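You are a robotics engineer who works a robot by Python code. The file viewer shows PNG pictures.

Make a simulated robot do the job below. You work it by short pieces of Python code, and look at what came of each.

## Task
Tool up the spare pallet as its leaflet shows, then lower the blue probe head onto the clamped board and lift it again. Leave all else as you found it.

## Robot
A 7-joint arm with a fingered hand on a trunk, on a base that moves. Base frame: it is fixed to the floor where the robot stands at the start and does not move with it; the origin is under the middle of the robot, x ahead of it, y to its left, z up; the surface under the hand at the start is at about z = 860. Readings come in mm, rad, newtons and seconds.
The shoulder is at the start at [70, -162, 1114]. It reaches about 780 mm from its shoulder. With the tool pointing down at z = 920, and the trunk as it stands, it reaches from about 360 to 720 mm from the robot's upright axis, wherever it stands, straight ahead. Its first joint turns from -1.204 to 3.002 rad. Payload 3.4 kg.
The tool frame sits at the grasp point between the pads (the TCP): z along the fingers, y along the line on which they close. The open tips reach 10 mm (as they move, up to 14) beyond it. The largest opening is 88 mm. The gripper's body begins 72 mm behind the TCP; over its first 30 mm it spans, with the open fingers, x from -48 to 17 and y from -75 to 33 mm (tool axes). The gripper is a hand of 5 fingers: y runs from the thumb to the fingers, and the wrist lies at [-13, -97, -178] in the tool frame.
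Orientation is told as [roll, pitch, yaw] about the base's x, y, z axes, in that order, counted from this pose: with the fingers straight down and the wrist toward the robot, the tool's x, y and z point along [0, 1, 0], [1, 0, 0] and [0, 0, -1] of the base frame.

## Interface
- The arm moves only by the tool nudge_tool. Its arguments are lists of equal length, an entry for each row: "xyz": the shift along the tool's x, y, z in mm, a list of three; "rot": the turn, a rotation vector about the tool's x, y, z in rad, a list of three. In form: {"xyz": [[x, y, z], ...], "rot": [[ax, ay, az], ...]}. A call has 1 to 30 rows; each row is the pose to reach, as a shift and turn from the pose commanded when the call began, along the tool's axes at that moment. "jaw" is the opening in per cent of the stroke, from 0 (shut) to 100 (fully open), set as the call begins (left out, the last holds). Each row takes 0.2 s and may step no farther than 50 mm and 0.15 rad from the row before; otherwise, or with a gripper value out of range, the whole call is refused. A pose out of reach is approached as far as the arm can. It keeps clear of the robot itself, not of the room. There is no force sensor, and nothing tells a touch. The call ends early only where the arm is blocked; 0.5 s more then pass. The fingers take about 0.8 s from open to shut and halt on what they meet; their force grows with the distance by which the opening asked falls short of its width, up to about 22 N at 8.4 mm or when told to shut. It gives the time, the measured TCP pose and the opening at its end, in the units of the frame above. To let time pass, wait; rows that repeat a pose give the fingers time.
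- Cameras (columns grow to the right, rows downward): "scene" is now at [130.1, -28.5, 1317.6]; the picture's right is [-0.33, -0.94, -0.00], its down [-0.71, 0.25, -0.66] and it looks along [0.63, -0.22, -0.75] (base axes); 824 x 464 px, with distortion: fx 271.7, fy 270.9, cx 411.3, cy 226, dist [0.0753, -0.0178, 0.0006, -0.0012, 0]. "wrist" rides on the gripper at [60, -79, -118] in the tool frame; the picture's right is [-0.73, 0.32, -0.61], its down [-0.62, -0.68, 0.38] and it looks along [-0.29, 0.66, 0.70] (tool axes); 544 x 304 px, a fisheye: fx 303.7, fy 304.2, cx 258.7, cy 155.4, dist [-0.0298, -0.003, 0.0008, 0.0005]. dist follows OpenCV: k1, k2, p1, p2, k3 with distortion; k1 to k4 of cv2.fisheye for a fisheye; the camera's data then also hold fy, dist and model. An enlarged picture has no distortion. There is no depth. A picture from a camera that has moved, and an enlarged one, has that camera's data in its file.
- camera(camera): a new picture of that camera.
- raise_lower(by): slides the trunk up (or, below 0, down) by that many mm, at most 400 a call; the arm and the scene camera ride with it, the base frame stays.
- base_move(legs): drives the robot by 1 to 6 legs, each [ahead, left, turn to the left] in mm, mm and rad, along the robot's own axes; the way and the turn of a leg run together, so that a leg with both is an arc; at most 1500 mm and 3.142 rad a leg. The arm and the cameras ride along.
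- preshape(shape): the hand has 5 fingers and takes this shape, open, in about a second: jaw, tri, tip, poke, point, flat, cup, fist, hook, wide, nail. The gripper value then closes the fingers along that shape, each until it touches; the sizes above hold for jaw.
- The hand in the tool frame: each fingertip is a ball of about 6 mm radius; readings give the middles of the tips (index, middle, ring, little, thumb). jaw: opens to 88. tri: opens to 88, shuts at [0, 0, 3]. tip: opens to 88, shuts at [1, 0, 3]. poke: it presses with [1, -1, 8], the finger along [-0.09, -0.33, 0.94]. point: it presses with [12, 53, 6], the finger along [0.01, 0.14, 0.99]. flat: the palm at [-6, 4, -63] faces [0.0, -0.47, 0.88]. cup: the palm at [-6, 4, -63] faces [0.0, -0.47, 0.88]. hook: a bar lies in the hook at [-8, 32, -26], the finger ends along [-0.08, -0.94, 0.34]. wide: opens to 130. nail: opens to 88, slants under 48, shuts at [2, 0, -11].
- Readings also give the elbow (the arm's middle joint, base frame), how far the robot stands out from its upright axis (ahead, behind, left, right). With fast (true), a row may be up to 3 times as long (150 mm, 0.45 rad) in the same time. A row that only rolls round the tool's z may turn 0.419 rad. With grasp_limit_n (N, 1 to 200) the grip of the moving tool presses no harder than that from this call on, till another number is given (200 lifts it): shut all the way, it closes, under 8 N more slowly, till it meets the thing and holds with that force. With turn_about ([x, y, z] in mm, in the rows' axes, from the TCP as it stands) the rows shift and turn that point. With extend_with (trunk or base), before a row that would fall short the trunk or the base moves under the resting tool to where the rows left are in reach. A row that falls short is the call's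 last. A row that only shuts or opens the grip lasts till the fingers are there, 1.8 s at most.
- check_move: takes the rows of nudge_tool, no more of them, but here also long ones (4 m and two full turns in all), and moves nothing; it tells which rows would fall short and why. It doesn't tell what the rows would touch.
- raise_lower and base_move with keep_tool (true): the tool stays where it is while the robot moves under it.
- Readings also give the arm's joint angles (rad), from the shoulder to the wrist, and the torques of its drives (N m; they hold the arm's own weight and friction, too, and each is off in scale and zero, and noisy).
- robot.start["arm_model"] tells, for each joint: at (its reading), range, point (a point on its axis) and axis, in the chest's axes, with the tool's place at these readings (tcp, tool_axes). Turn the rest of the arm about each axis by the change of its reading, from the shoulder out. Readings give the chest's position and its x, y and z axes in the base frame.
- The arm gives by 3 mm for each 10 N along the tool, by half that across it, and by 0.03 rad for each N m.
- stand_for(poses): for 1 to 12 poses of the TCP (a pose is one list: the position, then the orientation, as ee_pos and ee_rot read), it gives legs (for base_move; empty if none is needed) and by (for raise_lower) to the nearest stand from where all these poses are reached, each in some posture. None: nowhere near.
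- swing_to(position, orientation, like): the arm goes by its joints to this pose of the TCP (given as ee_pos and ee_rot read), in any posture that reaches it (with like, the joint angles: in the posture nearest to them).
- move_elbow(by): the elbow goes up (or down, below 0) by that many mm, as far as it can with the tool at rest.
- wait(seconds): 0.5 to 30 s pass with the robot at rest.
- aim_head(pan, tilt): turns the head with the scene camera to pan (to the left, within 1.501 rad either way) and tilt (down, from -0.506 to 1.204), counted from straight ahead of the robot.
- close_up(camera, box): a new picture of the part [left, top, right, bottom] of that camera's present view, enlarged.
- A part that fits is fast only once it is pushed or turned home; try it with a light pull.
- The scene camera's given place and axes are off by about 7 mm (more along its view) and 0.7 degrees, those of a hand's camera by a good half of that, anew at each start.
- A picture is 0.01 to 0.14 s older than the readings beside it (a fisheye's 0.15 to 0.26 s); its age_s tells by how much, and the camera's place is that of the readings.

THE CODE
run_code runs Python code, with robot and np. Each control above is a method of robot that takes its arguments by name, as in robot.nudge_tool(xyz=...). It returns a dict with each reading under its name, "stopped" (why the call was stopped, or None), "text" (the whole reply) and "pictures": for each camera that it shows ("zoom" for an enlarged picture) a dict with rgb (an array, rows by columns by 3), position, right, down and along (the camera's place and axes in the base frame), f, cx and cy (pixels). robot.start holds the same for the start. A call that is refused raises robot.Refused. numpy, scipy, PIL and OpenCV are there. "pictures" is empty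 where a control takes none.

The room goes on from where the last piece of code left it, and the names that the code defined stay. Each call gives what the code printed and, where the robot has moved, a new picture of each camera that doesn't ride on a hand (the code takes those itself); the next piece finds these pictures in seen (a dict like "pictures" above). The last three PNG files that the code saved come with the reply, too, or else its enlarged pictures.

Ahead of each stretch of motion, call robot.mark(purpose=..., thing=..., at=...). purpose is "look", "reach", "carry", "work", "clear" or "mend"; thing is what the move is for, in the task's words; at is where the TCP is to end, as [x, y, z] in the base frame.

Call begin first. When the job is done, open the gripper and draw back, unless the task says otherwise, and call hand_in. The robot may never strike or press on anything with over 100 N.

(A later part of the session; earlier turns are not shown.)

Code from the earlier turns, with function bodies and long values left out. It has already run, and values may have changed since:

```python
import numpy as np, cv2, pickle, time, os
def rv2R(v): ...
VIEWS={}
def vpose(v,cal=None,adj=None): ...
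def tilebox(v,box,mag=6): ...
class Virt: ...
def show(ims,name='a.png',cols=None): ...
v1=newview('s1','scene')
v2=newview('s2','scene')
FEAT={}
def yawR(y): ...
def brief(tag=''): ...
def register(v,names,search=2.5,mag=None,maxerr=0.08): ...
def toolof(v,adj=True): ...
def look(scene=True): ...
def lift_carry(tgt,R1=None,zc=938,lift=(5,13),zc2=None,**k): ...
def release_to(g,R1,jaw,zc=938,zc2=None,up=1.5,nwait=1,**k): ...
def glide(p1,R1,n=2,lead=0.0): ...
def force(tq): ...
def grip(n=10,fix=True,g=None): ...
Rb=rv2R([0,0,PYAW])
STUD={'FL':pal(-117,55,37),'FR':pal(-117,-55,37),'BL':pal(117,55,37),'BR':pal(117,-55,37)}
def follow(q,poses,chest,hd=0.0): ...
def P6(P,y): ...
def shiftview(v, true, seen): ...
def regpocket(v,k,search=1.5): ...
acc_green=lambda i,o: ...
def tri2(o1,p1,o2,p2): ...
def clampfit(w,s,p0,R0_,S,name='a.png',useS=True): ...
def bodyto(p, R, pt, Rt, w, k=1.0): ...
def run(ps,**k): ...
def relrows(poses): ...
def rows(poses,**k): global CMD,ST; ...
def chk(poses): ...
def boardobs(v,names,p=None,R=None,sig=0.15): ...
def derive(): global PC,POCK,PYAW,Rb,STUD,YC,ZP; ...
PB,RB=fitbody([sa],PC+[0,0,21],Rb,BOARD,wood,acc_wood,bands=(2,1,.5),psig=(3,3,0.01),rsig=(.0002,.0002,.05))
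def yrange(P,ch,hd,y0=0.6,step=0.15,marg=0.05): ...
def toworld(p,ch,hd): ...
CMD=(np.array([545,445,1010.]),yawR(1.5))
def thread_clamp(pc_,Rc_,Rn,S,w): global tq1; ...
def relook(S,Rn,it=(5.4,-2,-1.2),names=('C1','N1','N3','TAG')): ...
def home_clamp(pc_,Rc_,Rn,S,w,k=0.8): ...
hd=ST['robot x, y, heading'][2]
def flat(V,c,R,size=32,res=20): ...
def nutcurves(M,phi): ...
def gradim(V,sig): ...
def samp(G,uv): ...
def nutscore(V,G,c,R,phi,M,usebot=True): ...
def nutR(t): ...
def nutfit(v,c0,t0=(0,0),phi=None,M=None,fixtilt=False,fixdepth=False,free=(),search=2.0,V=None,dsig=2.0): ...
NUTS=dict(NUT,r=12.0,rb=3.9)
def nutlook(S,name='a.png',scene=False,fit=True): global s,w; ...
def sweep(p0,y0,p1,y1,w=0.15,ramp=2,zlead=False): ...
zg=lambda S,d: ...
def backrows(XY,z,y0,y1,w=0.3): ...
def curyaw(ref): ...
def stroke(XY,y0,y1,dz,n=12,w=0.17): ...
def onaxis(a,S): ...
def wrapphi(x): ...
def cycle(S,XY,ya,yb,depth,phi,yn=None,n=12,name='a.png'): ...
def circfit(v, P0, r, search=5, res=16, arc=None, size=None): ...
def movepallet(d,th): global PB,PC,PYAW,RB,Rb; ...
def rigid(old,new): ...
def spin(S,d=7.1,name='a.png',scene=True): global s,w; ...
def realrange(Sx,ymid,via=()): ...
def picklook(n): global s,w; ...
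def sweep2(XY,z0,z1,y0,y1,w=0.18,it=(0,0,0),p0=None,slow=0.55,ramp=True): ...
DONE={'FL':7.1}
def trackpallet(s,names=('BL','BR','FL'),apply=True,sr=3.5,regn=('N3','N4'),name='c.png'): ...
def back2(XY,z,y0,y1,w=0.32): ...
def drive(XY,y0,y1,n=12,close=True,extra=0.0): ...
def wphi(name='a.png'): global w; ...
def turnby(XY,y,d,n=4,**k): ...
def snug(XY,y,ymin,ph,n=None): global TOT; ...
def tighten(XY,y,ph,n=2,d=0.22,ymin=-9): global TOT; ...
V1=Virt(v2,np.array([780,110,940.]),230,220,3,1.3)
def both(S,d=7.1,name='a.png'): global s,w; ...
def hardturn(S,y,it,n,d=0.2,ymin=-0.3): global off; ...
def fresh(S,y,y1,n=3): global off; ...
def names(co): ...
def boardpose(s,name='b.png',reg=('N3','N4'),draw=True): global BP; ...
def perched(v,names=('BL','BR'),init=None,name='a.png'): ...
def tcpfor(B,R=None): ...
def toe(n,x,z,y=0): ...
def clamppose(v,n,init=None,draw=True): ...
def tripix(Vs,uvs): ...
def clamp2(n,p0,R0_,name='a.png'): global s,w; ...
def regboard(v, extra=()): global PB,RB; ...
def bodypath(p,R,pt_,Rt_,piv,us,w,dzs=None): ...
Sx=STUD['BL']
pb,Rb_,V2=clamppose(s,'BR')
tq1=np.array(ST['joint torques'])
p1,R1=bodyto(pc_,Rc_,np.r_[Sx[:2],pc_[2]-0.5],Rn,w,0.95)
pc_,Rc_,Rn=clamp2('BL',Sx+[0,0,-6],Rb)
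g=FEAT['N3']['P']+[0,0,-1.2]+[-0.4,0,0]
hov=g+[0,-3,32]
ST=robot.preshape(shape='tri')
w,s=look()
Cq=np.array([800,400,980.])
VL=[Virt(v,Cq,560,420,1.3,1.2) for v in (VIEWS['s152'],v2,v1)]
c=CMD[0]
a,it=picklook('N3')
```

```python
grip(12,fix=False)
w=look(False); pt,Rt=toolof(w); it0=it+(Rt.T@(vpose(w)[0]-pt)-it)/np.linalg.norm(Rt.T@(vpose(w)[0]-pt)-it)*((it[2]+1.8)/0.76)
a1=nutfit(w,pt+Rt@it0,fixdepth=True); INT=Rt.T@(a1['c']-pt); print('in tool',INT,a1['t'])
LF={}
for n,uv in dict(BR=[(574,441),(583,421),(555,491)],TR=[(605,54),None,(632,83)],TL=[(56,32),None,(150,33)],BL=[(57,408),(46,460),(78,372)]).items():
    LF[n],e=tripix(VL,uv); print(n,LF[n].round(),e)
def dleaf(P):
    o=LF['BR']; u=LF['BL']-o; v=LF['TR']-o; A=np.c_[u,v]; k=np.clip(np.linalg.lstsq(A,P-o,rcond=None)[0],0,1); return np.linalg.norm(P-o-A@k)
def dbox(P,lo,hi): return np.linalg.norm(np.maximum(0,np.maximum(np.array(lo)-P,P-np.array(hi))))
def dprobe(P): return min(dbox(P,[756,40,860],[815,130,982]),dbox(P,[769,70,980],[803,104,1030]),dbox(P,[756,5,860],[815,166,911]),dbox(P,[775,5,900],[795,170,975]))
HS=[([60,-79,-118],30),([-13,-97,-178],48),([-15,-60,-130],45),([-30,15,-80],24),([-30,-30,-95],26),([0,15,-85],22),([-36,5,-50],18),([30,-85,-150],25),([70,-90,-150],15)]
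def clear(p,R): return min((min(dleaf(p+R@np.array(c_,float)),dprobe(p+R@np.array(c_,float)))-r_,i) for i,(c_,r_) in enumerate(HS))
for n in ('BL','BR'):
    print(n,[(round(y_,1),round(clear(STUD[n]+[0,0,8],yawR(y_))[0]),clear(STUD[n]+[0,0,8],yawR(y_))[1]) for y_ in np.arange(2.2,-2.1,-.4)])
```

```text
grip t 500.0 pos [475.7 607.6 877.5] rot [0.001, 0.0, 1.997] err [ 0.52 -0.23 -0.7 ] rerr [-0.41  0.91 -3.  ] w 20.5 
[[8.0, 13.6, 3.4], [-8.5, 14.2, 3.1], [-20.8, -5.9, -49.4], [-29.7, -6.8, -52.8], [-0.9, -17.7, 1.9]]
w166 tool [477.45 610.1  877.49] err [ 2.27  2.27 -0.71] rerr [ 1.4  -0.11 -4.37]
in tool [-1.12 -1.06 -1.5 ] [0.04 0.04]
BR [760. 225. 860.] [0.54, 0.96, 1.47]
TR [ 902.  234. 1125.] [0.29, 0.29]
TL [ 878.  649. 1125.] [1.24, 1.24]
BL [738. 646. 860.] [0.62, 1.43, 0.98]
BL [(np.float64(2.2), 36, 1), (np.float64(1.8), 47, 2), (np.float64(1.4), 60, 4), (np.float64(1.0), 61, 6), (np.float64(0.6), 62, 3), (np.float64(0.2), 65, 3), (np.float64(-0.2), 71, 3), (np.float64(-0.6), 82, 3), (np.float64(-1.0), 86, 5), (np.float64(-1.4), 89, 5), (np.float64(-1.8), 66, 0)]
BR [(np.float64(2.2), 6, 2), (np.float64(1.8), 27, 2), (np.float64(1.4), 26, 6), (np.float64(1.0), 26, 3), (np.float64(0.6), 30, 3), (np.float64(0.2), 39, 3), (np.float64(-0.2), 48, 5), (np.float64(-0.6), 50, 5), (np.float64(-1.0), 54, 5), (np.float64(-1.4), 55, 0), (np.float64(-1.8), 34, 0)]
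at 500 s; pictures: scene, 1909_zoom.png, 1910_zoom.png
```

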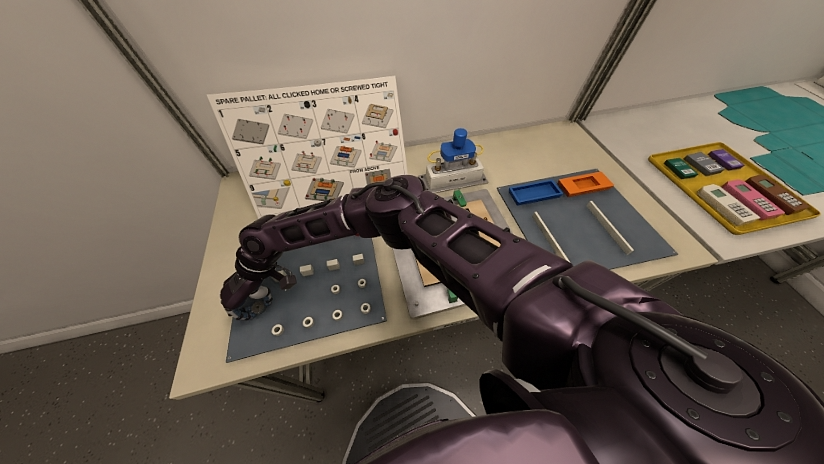

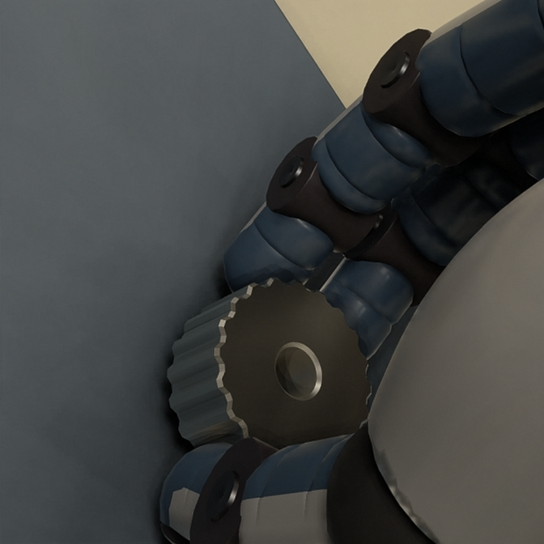

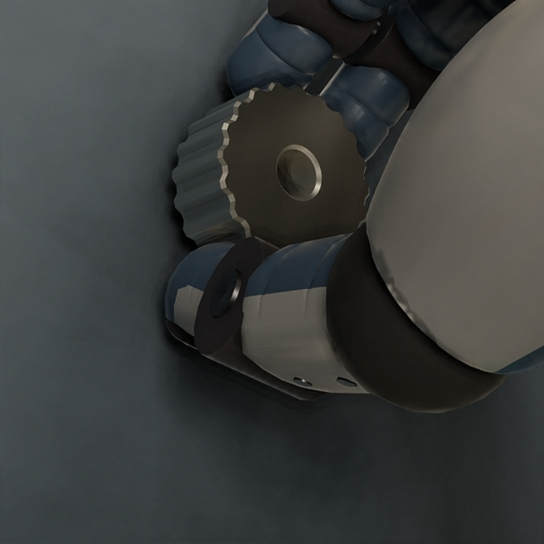

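```python
S=STUD['BL']; INT=np.array([-0.6,-0.3,-1.8])
for Y1 in (2.1,2.0,1.9):
    tgt=S+[0,0,15+4.5]-yawR(Y1)@INT+[-0.6,0.3,0]
    ps=lift_carry(tgt,yawR(Y1),zc=945)
    if chk(ps).startswith('every'): break
print(Y1,len(ps))
robot.mark(purpose='carry',thing='thumb nut',at=list(map(float,tgt)))
run(ps); brief('hover'); print(ST['joint angles'],ST["joints allow a turn about the tool's z of"])
w,s=look(); boardpose(s,reg=('N4','TAG'))
a=nutlook(S,scene=True)
```

```text
2.1 18
hover t 504.6 pos [666.6 210.7 929.8] rot [0.002, 0.0, 2.098] err [ 0.32 -1.55  0.67] rerr [-1.01  1.73 -2.  ] w 18.5 
[1.323, 0.609, -1.794, 0.63, 2.375, -1.421, -2.005] [1.222, 0.0]
w167 tool [666.53 210.57 929.1 ] err [ 0.24 -1.69 -0.02] rerr [-1.23  2.71 -1.03]
s167 adj [ 0.11  0.03  0.03  0.23 -0.49 -0.08] res {'N4': 0.05, 'TAG': 0.02}
board off [ 0.65 -0.26  0.37] rot mrad [ -0.  -11.3  -3.3] far edge up 1.5
w168 tool [666.53 210.57 929.1 ] err [ 0.24 -1.69 -0.02] rerr [-1.23  2.71 -1.03]
w168 board adj [ 0.84 -1.22 -0.58  0.74 -0.69 -0.69] 166
tool [667.51 209.43 928.6 ] in tool [-0.59 -0.13 -1.91] tilt [ 47. -25.] phi 0.301 bottom - stud top [ 0.91 -1.68  4.11] | on axis: depth on stud -1.39 side 0.69
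stereo: bottom - stud top [ 0.2  -3.2   4.57] miss 0.84 angle 61 phi 0.009 [ 15. -84.]
at 505 s; pictures: scene, b.png, a.png
```

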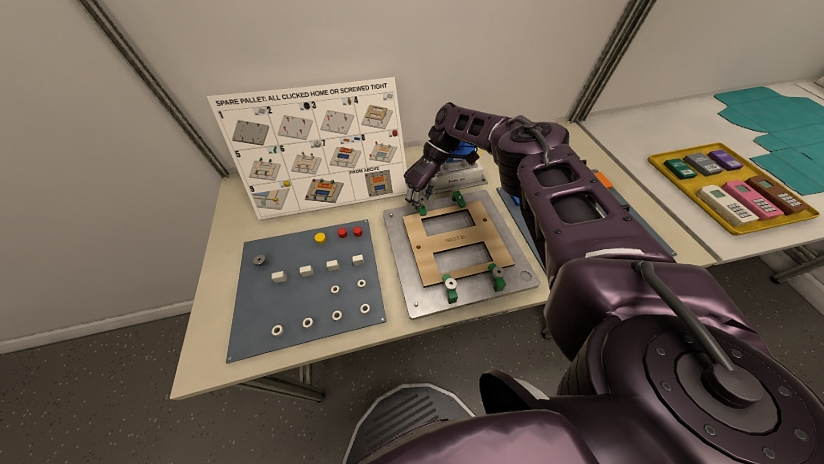

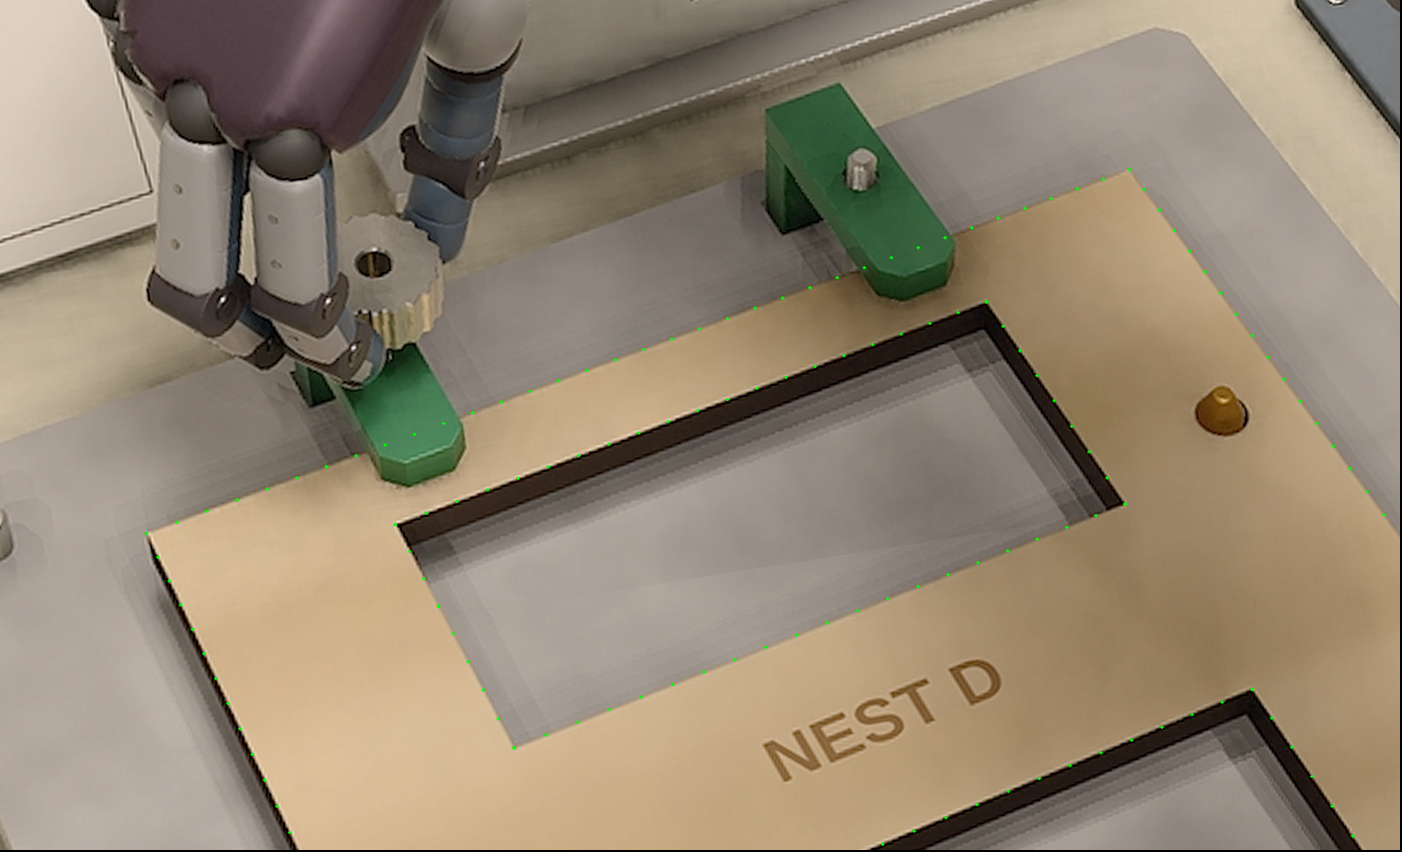

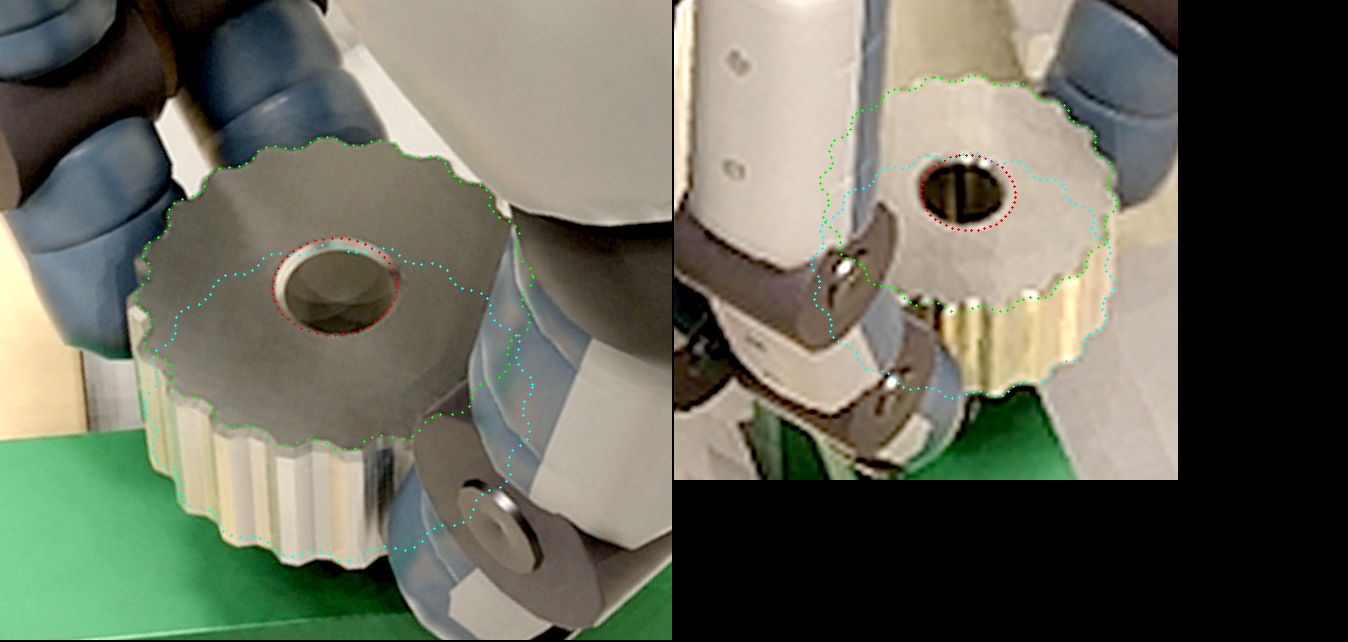

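```python
tq0=np.array(ST['joint torques'])
Qt=rv2R([-0.025,0.015,0]); Y1=2.03; Rn=Qt@yawR(Y1)
base=CMD[0]+[-0.6,2.0,0]+(Qt@[0,0,13]-[0,0,13])
robot.mark(purpose='carry',thing='thumb nut',at=list(map(float,base-[0,0,9])))
run([(base-[0,0,z_],Rn) for z_ in (1.0,3.5,6,8,9.3)]); brief('down'); print(force(tq0))
a=nutlook(S,scene=True)
```

```text
down t 505.8 pos [665.8 214.3 920.9] rot [0.024, 0.015, 2.031] err [-0.08 -0.28  1.08] rerr [ 0.92 -0.14  0.81] w 18.5 
[ 0.45  2.22 -3.61]
w169 tool [666.79 214.17 920.22] err [ 0.91 -0.41  0.4 ] rerr [ 0.04 -1.55  2.09]
w169 board adj [-0.67 -1.13  0.81 -0.12 -2.66 -0.46] 156
tool [666.49 213.02 921.06] in tool [-0.64 -0.3  -1.82] tilt [ 30. -22.] phi 0.243 bottom - stud top [-0.01  1.53 -3.55] | on axis: depth on stud 2.31 side 0.48
stereo: bottom - stud top [-0.7   0.1  -2.75] miss 0.71 angle 57 phi 0.242 [-17. -15.]
at 506 s; pictures: scene, a.png
```

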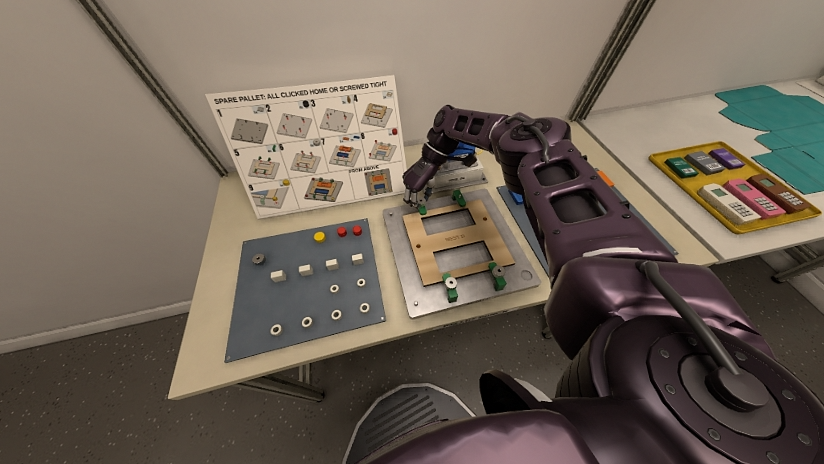

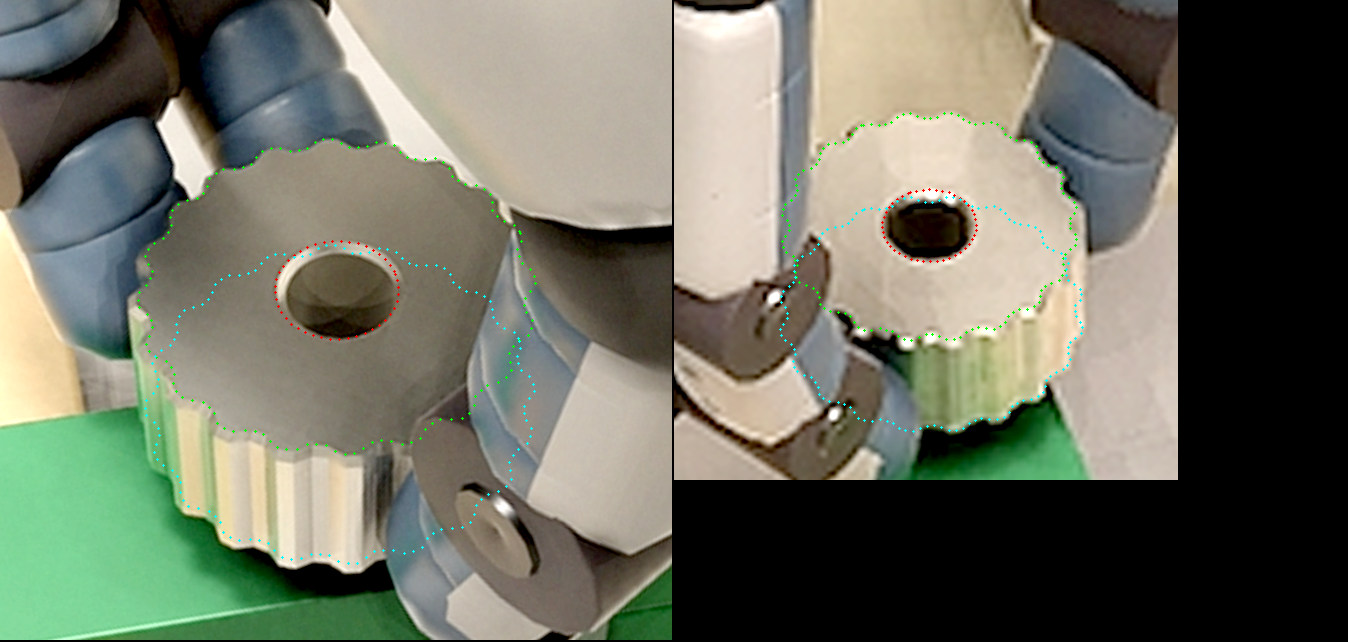

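```python
SLOW=[]
q=np.array(ST['joint angles']); ch=np.array(ST['chest position']); mx=[]
for y_ in np.arange(1.9,-1.75,-.1):
    m,q2=follow(q,[(CMD[0],yawR(y_))],ch,hd)
    if q2 is None: print('stop',y_); break
    mx.append(round(float(np.abs(q2-q).max()),2)); q=q2
print(mx)
XY=S[:2]+[-0.4,0.4]; z=CMD[0][2]; YA,YB=2.05,-1.7
ps=sweep2(XY,z,z-1.0,Y1,YB,w=.19,p0=CMD[0],it=(-.3,-.1))
robot.mark(purpose='work',thing='thumb nut',at=list(map(float,ps[-1][0])))
phi0=a['phi']; run(ps); brief('stroke'); TOT=Y1-YB; print(ST['joint angles'],ST['fingertips'])
INT=np.array([0,0,-1.5]); dep=2.8+TOT/2/np.pi
back2(XY,zg(S,dep),YB,YA); brief('back'); a=nutlook(S,scene=True); print('lag',wrapphi(a['phi']-(phi0-TOT)))
```

```text
[0.34, 0.13, 0.12, 0.12, 0.13, 0.13, 0.14, 0.15, 0.17, 0.18, 0.19, 0.2, 0.2, 0.19, 0.18, 0.16, 0.15, 0.14, 0.14, 0.13, 0.13, 0.13, 0.14, 0.13, 0.13, 0.13, 0.11, 0.1, 0.09, 0.09, 0.09, 0.09, 0.09, 0.1, 0.1, 0.11, 0.12]
stroke t 510.9 pos [667.9 211.8 918.5] rot [-0.002, 0.0, -1.706] err [ 0.46 -0.46 -0.32] rerr [ 0.26  1.98 -6.  ] w 18.1 
[1.606, 0.319, -2.442, 1.068, 1.735, -1.414, 2.653] [[8.2, 13.0, 3.9], [-6.7, 14.3, 2.9], [-20.6, -2.9, -54.6], [-31.6, -4.2, -58.2], [0.6, -17.0, 1.2]]
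back t 514.9 pos [668.  211.9 921.6] rot [-0.005, -0.009, 2.048] err [ 0.85 -0.5  -0.23] rerr [10.29 -0.3  -2.02] w 41.7 
w170 tool [666.83 212.01 920.39] err [-0.32 -0.39 -1.45] rerr [ 8.65  1.13 -1.19]
w170 board adj [-0.41  1.16  0.21  0.94  0.46 -8.59] 157
tool [667.22 213.12 920.69] in tool [-0.01 -0.44 -1.19] tilt [ 10. -16.] phi 0.095 bottom - stud top [ 0.12  0.88 -4.55] | on axis: depth on stud 3.74 side 0.21
stereo: bottom - stud top [-0.38 -0.09 -3.88] miss 0.50 angle 59 phi 0.099 [-10. -15.]
lag 0.12562924544609544
at 515 s; pictures: scene, a.png
```

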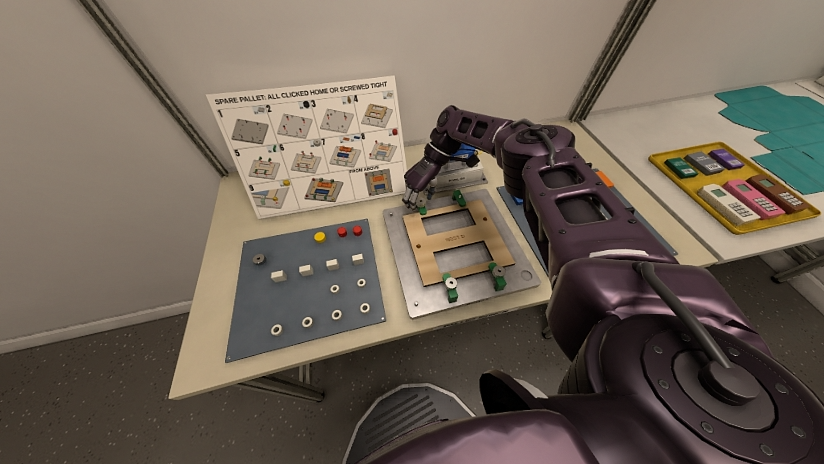

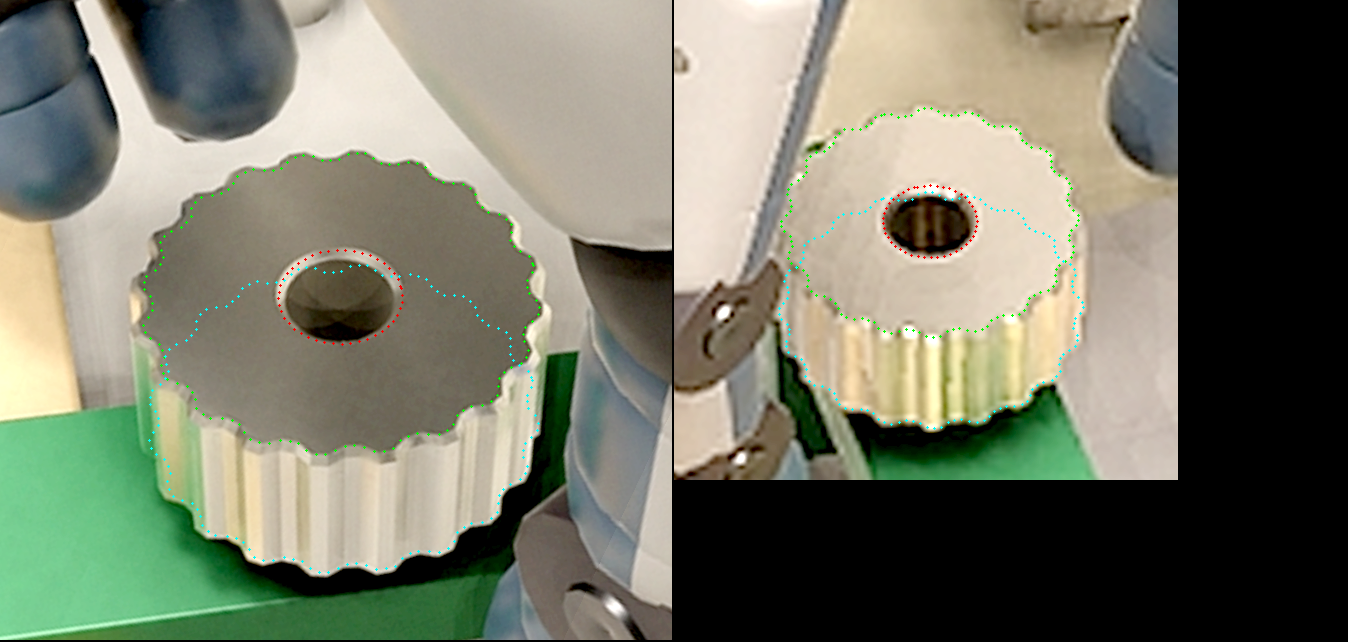

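```python
def sdepth(S,dep,reg=('N4','TAG')):
    global w,s
    w,s=look(); register(s,list(reg)); b=nutfit(s,S+[0,0,15-dep],M=NUTS,fixdepth=True,fixtilt=True); pt,Rt=toolof(w)
    a=nutfit(w,pt+Rt@[0,0.2,-1.5],fixdepth=True,fixtilt=True,search=2.4); show([a['V'],b['V']],'a.png'); d_,sd_=onaxis(b,S)
    return d_,sd_,a['phi'],Rt.T@(a['c']-pt)
d0,sd_,phi0,it=sdepth(S,dep); print(d0,sd_,phi0,it)
for i in range(5):
    drive(XY,YA,YB); TOT+=YA-YB; dep=2.8+TOT/2/np.pi
    f=np.array(ST['fingertips'])
    if abs(f[4,0])>3 or f[4,1]>-13: print('fingers off'); break
    back2(XY,zg(S,dep),YB,YA); d1,sd_,phi1,it=sdepth(S,dep)
    print('>> total %.2f depth %.2f (exp %.2f) side %.2f lag %.3f'%(TOT,d1,dep,sd_,wrapphi(phi1-(phi0-(YA-YB)))),it); d0,phi0=d1,phi1
    if d1>6.7 or np.hypot(*it[:2])>2.5: break
```

```text
w171 tool [666.83 212.01 920.39] err [-0.32 -0.39 -1.45] rerr [ 8.65  1.13 -1.19]
s171 adj [ 0.12  0.03  0.02  0.23 -0.51 -0.05] res {'N4': 0.05, 'TAG': 0.03}
3.909683652342892 0.12529252325200263 0.10275688604256768 [-0.19 -0.5  -1.09]
stroke t 521.1 pos [667.7 212.7 921. ] rot [0.002, 0.006, -1.704] err [ 0.55  0.3  -0.24] rerr [ 5.69 -2.77 -4.01] w 18.1 
   tips [ 7.2 14.5] [-7.6 14. ] [  0.  -16.4]
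w172 tool [667.36 211.98 919.52] err [ 0.21 -0.42 -1.72] rerr [ 9.12  1.84 -0.29]
s172 adj [ 0.13  0.05  0.    0.26 -0.5   0.02] res {'N4': 0.04, 'TAG': 0.04}
>> total 7.48 depth 4.47 (exp 3.99) side 0.17 lag 0.030 [-0.16  0.06 -1.48]
stroke t 532.0 pos [667.1 211.4 920.2] rot [0.002, -0.003, -1.699] err [-0.05 -1.   -0.44] rerr [-3.23 -1.6   1.  ] w 19.1 
   tips [ 7.4 15.2] [-6.9 15.3] [  0.7 -17.5]
w173 tool [667.79 213.01 919.67] err [ 0.64  0.61 -0.97] rerr [ 7.44  0.87 -4.52]
s173 adj [ 0.1   0.06  0.04  0.32 -0.48  0.06] res {'N4': 0.05, 'TAG': 0.02}
>> total 11.23 depth 5.02 (exp 4.59) side 0.05 lag 0.113 [-0.59 -0.41 -1.35]
stroke t 542.8 pos [666.9 211.5 919. ] rot [0.0, -0.001, -1.696] err [-0.25 -0.9  -1.04] rerr [-0.99  0.13  4.  ] w 18.1 
   tips [ 6.7 12.9] [-8.  13.6] [ -0.9 -17.3]
w174 tool [666.8  211.53 919.02] err [-0.35 -0.86 -1.03] rerr [ 4.58 -0.59 -0.8 ]
s174 adj [ 0.14  0.04  0.01  0.26 -0.58 -0.  ] res {'N4': 0.05, 'TAG': 0.04}
>> total 14.98 depth 5.64 (exp 5.18) side 0.10 lag 0.051 [ 0.14  0.38 -1.56]
stroke t 554.0 pos [666.9 212.2 919.1] rot [0.001, -0.003, -1.697] err [-0.25 -0.2  -0.35] rerr [-3.1  -0.61  3.  ] w 17.8 
   tips [ 6.6 15.8] [-7.5 15.4] [  0. -17.]
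w175 tool [667.73 212.08 918.33] err [ 0.57 -0.32 -1.11] rerr [ 1.02  1.38 -2.44]
s175 adj [ 0.07  0.02  0.11  0.18 -0.5  -0.01] res {'N4': 0.07, 'TAG': 0.02}
>> total 18.73 depth 6.12 (exp 5.78) side 0.04 lag 0.047 [-0.5   0.59 -2.01]
stroke t 565.5 pos [667.2 212.  917.8] rot [-0.001, -0.001, -1.697] err [ 0.05 -0.4  -1.05] rerr [-0.86  1.12  3.  ] w 20.0 
   tips [ 6.7 15.3] [-6.5 14.8] [ -0.7 -16.6]
w176 tool [668.18 211.16 918.28] err [ 1.03 -1.23 -0.57] rerr [ 4.89  3.14 -1.06]
s176 adj [ 0.05  0.    0.15  0.11 -0.49 -0.06] res {'N4': 0.09, 'TAG': 0.05}
>> total 22.48 depth 6.67 (exp 6.38) side 0.04 lag 0.135 [-1.18  0.47 -2.25]
at 570 s; pictures: scene, a.png
```

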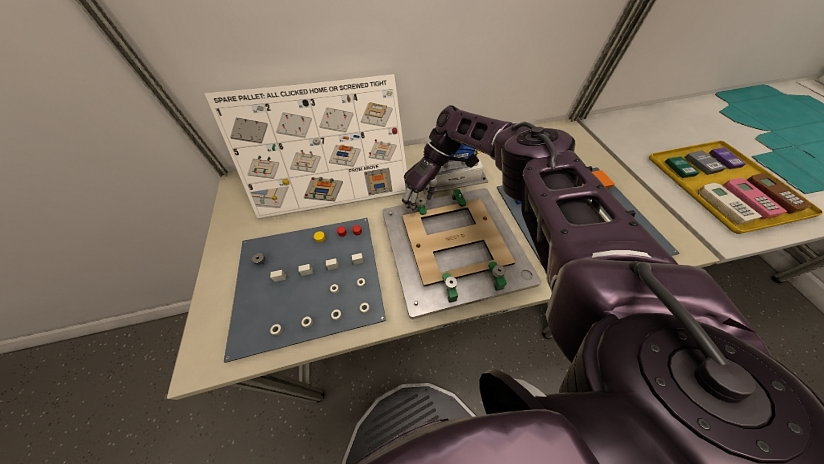

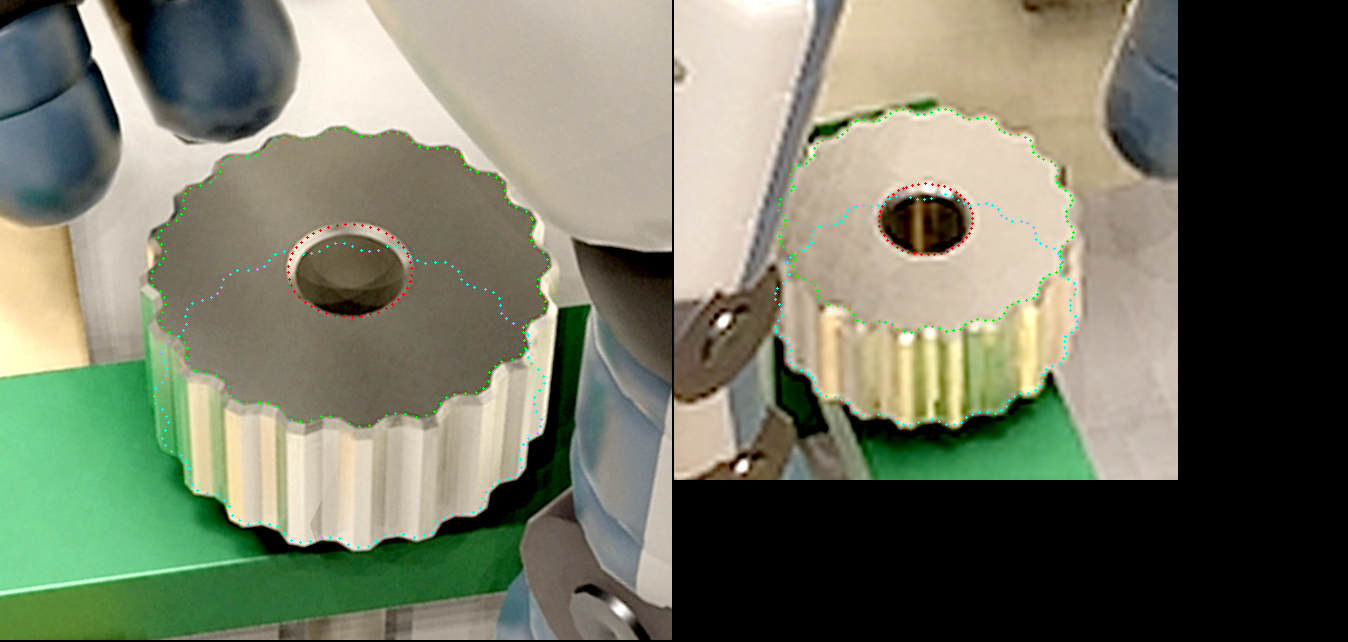

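```python
def creep(XY,y,ymin,ph,d=0.25,maxslip=0.33,n=None,log=True):
    # short turns; the nut's own turn is read from its flutes
    global TOT
    slip=0; moved=0; f0=np.array(ST['fingertips'])
    while y-d>=ymin-1e-6:
        k=dict(jaw=0,grasp_limit_n=n) if n else {}; n=None
        p0=CMD[0].copy(); p1=np.r_[XY,p0[2]-d/2/np.pi]
        rows([(p0+(p1-p0)*x,yawR(y-d*x)) for x in (.25,.7,1)],**k); y-=d
        ph2,it,sc=wphi(); f=np.array(ST['fingertips']); mv=(ph-ph2+.025)%(np.pi/10)-.025; ph=ph2
        if mv>0.28 and f[4,0]<-1.6: mv-=np.pi/10
        slip=max(0,slip*0.9+d-mv-0.01); moved+=mv; TOT+=mv
        print('   yaw %.2f total %.2f phi %.3f turned %.3f slip %.2f'%(y,TOT,ph2,mv,slip),'in tool',it,'sc %d'%sc,'tips',f[0,:2],f[1,:2],f[4,:2])
        if slip>maxslip or np.hypot(*it[:2])>2.3 or sc<280 or f[4,1]>-13.5: return y,ph,True
    return y,ph,False
import io,contextlib
_look=look
def look(scene=True):
    with contextlib.redirect_stdout(io.StringIO()): return _look(scene)
drive(XY,YA,-0.65); TOT+=2.7
ph,it,sc=wphi(); print(TOT,ph,it,sc,'lag',wrapphi(ph-(phi0-2.7)))
y,ph,hit=creep(XY,-0.65,-1.7,ph); print(y,hit)
```

```text
stroke t 576.0 pos [667.2 210.9 916.8] rot [-0.002, -0.003, -0.649] err [ 0.05 -1.5  -1.62] rerr [-3.41 -1.18  1.  ] w 17.8 
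   tips [ 7.9 13.6] [-6.8 13.9] [  0.3 -17.7]
25.18 0.1089103952628153 [-0.49  0.04 -1.7 ] 441.9380405926479 lag 0.030417556180589944
   yaw -0.90 total 25.42 phi 0.185 turned 0.238 slip 0.00 in tool [-0.78  0.05 -1.85] sc 470 tips [ 6.6 13.7] [-8.4 14.5] [ -1.2 -16.5]
   yaw -1.15 total 25.66 phi 0.259 turned 0.240 slip 0.00 in tool [-0.81  0.04 -1.86] sc 459 tips [ 6.6 13.7] [-8.4 14.5] [ -0.2 -17.7]
   yaw -1.40 total 25.87 phi 0.050 turned 0.208 slip 0.03 in tool [-0.85 -0.23 -1.68] sc 462 tips [ 8.4 14.3] [-8.4 14.5] [ -1.2 -17.7]
   yaw -1.65 total 26.07 phi 0.163 turned 0.202 slip 0.07 in tool [-1.1   0.1  -2.03] sc 444 tips [ 8.5 12.6] [-8.4 14.5] [  0.7 -16.9]
-1.65 False
at 580 s; pictures: scene, a.png
```

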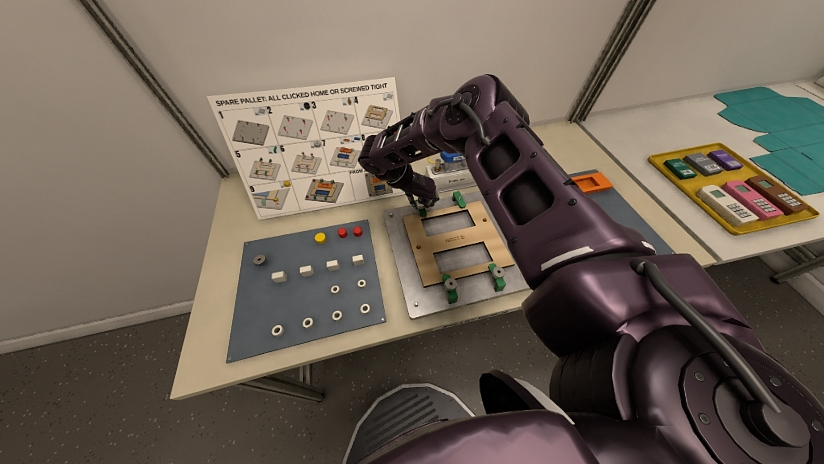

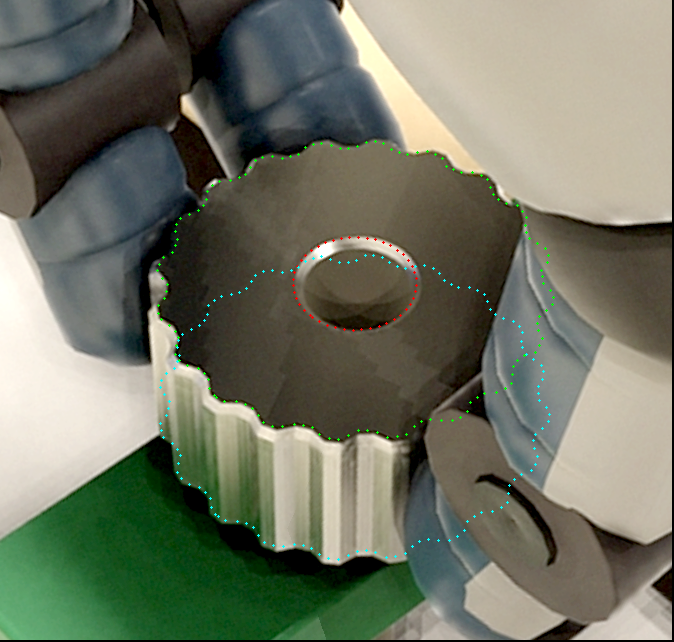

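```python
back2(XY+[-0.2,0],zg(S,7.0),y,1.5); y=1.5
d1,sd_,ph,it=sdepth(S,7.0); print(d1,sd_,ph,it); boardpose(s,reg=None,draw=False)
rows([CMD],jaw=0,grasp_limit_n=22)
y,ph,hit=creep(XY+[-0.2,0],y,-0.6,ph,d=0.22,maxslip=0.38); print(y,hit)
```

```text
s182 adj [ 0.07  0.02  0.1   0.15 -0.46 -0.01] res {'N4': 0.06, 'TAG': 0.02}
7.272714587767723 0.015944126316273795 0.1658017561020216 [-1.35 -0.13 -1.9 ]
board off [ 0.6  -0.03 -0.36] rot mrad [-0.5 -0.4 -1.9] far edge up -0.3
   yaw 1.28 total 26.15 phi 0.084 turned 0.082 slip 0.13 in tool [-1.77 -0.06 -2.24] sc 452 tips [ 7.5 13. ] [-6.6 15.4] [ -1.3 -16.1]
   yaw 1.06 total 26.37 phi 0.178 turned 0.221 slip 0.10 in tool [-1.45  0.07 -2.18] sc 440 tips [ 7.3 13.7] [-9.4 13.9] [ -0.2 -16. ]
   yaw 0.84 total 26.60 phi 0.263 turned 0.229 slip 0.08 in tool [-1.91  0.16 -2.46] sc 439 tips [ 7.3 13.7] [-9.4 13.9] [ -1.1 -16.1]
   yaw 0.62 total 26.72 phi 0.144 turned 0.120 slip 0.16 in tool [-2.26  0.03 -2.53] sc 459 tips [ 7.1 13.2] [-9.4 14.8] [ -3.5 -16. ]
   yaw 0.40 total 26.80 phi 0.062 turned 0.082 slip 0.27 in tool [-1.77 -0.21 -2.13] sc 481 tips [ 7.9 13.8] [-7.8 15.7] [ -3.5 -16. ]
   yaw 0.18 total 27.01 phi 0.167 turned 0.209 slip 0.24 in tool [-0.72 -0.06 -1.74] sc 465 tips [ 7.9 13.8] [-10.3  13.5] [ -1.3 -16.3]
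   yaw -0.04 total 27.01 phi 0.163 turned 0.004 slip 0.43 in tool [ 1.54  0.47 -1.06] sc 388 tips [ 8.9 14.7] [-7.8 11.9] [ -2.1 -15.9]
-0.03999999999999987 True
at 594 s; pictures: scene, a.png
```

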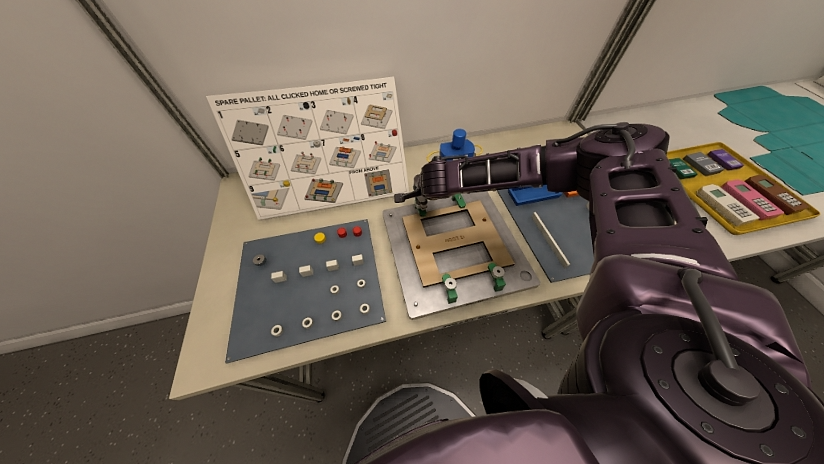

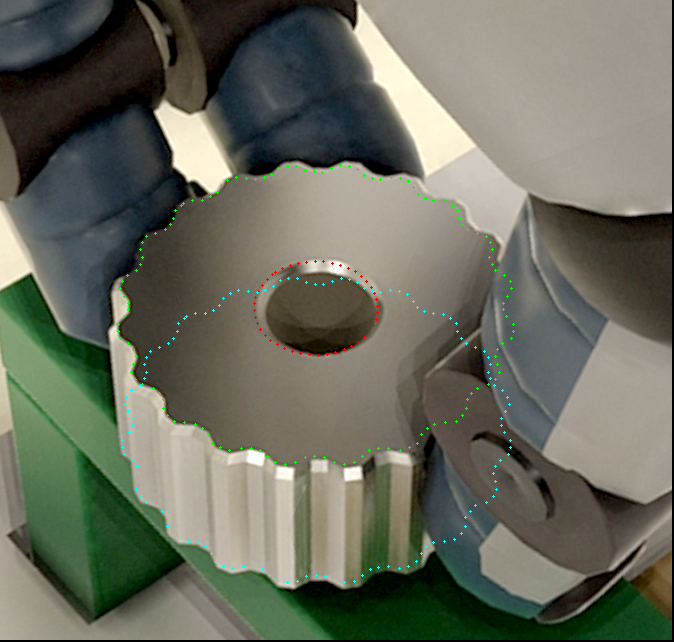

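```python
DONE['BL']=7.3
g=FEAT['N4']['P']+[-0.7,-0.3,-1.0]
robot.mark(purpose='reach',thing='thumb nut',at=list(map(float,g)))
release_to(g,yawR(1.1),47,zc=950,zc2=930,up=0.5); print(ST['joint angles'])
a,it=picklook('N4')
```

```text
at grasp t 599.2 pos [597.6 619.5 877.8] rot [0.002, 0.0, 1.099] err [ 0.03  0.   -0.6 ] rerr [ 0.91  1.78 -1.  ] w 42.0 
[1.161, -0.106, -1.672, 0.763, 1.225, -0.6, 0.145]
nut in tool [-0.37 -0.26 -1.37] phi 0.048274530244733695
at 599 s; pictures: scene, a.png
```

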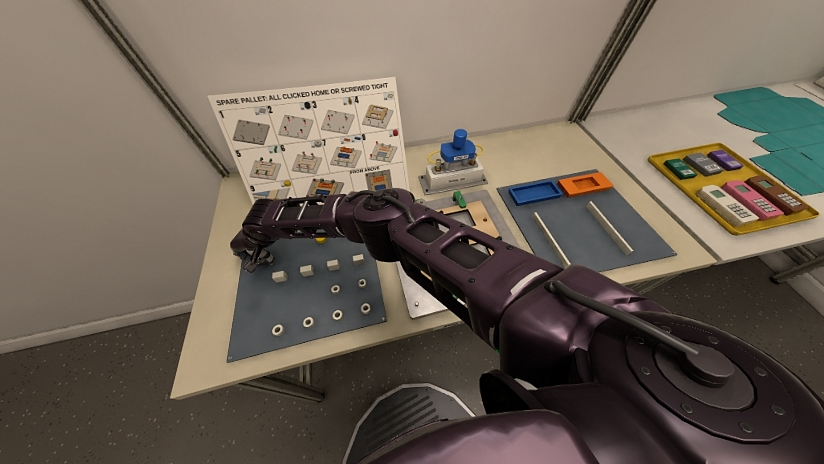

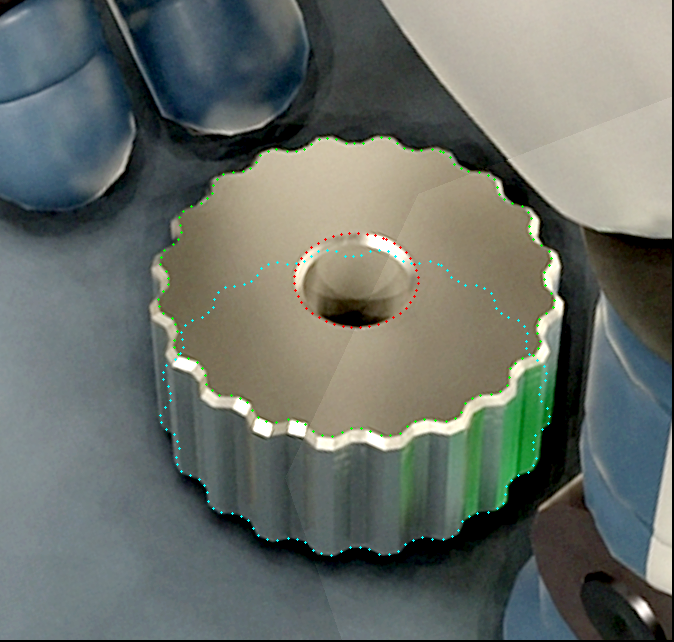

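```python
ADJ=np.mean([VIEWS[k]['adj'] for k in ('s144','s146','s147','s149','s152','s155','s158')],axis=0); print(ADJ)
_register=register
def register(v,names,**k):
    if v['cam']=='scene' and not any(n in ('TAG',) and False for n in names): v['adj']=ADJ.copy(); return
    return _register(v,names,**k)
BP=(PB+[0.3,0,0],rv2R([0,0,-0.002])@RB)
grip(12,fix=False)
S=STUD['BR']; INT=np.array([-0.3,0.2,-1.6])
for Y1 in (1.72,1.65,1.55):
    tgt=S+[0,0,15+4.5]-yawR(Y1)@INT+[-0.6,0.6,0]
    ps=lift_carry(tgt,yawR(Y1),zc=950)
    if chk(ps).startswith('every'): break
print(Y1,len(ps),min(clear(*q_)[0] for q_ in ps))
robot.mark(purpose='carry',thing='thumb nut',at=list(map(float,tgt)))
run(ps); brief('hover'); print(ST['joint angles'],ST["joints allow a turn about the tool's z of"])
def nutlook2(S,name='a.png'):
    global w,s
    w,s=look(); register(s,[]); tilebox(w,[0,20,300,300],mag=3.5); regboard(w); pt,Rt=toolof(w)
    a=nutfit(w,pt+Rt@INT,fixdepth=True); b=nutfit(s,a['c'],M=NUTS,fixdepth=True,t0=a['t'],phi=a['phi'],fixtilt=True); p,miss,t,an=tri2(a['o'],a['c'],b['o'],b['c'])
    print('in tool',Rt.T@(a['c']-pt),'tilt',(a['t']*1e3).round(),'wrist top',a['c']-[0,0,15]-S,'stereo top',p-[0,0,15]-S,'miss %.2f'%miss,round(an),'scene on axis',np.round(onaxis(b,S),2),'phi %.3f %.3f'%(a['phi'],b['phi'])); show([a['V'],b['V']],name); a['p']=p; return a
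a=nutlook2(S)
```

```text
[ 0.08  0.03  0.07  0.   -0.   -0.  ]
grip t 601.0 pos [597.6 619.5 877.8] rot [0.002, 0.0, 1.099] err [ 0.03  0.   -0.6 ] rerr [ 0.91  1.78 -1.  ] w 18.5 
[[7.3, 14.1, 3.3], [-6.5, 13.9, 2.5], [-21.1, -6.1, -49.8], [-30.1, -7.0, -54.8], [-0.1, -17.6, 1.8]]
1.72 20 28.70547799198107
hover t 605.5 pos [674.3 102.2 927.7] rot [0.003, 0.002, 1.722] err [-0.14 -0.41 -1.63] rerr [-2.43  2.67  2.  ] w 18.1 
[1.164, 0.826, -1.4, 0.609, 2.168, -1.412, -1.854] [1.047, 0.0]
w191 board adj [-1.53  0.24  0.06  2.68 -0.99 -1.22] 235
in tool [-0.4  -0.32 -1.28] tilt [ 18. -30.] wrist top [-1.42 -0.33  3.84] stereo top [-1.77 -0.79  4.23] miss 0.42 57 scene on axis [-2.67  1.61] phi 0.313 0.013
at 606 s; pictures: scene, a.png
```

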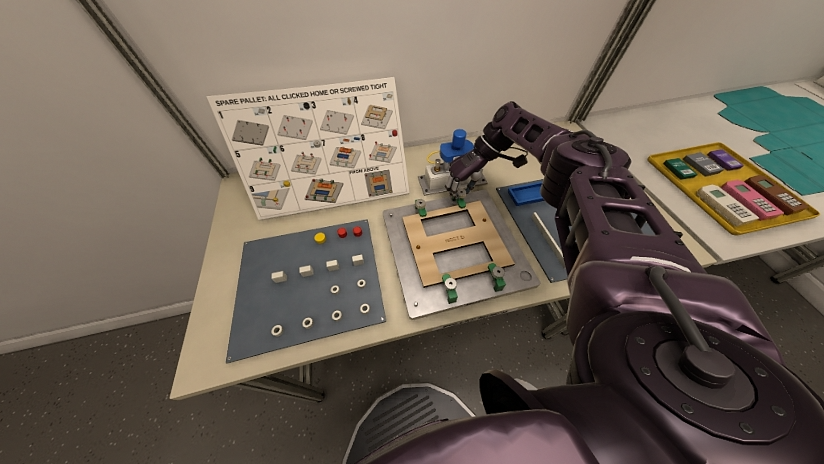

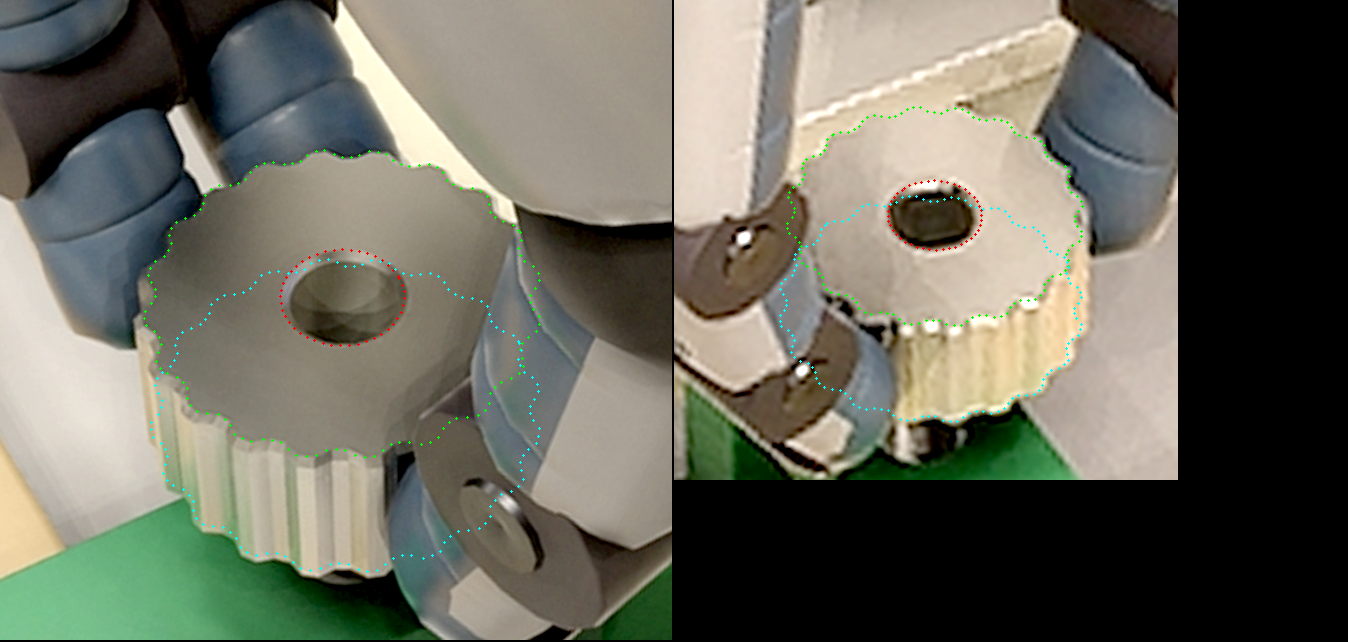

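```python
tq0=np.array(ST['joint torques']); Y1=1.68; Rn=yawR(Y1)
base=CMD[0]+[1.15,0.35,0]
robot.mark(purpose='carry',thing='thumb nut',at=list(map(float,base-[0,0,9])))
run([(base-[0,0,z_],Rn) for z_ in (1.0,3.5,6,8,9.2)]); brief('down'); print(force(tq0))
a=nutlook2(S)
```

```text
down t 606.8 pos [675.5 103.2 921.5] rot [0.003, -0.002, 1.677] err [-0.09  0.24  1.37] rerr [ 1.67  3.2  -3.  ] w 18.2 
[ 0.79 -2.2  -5.71]
w192 board adj [-1.7  -0.81  1.04 -0.07 -0.88 -0.55] 219
in tool [-0.24  0.02 -1.45] tilt [ 30. -14.] wrist top [-0.18  0.51 -2.99] stereo top [-0.37  0.2  -2.64] miss 0.11 56 scene on axis [3.15 0.02] phi 0.260 0.288
at 607 s; pictures: scene, a.png
```

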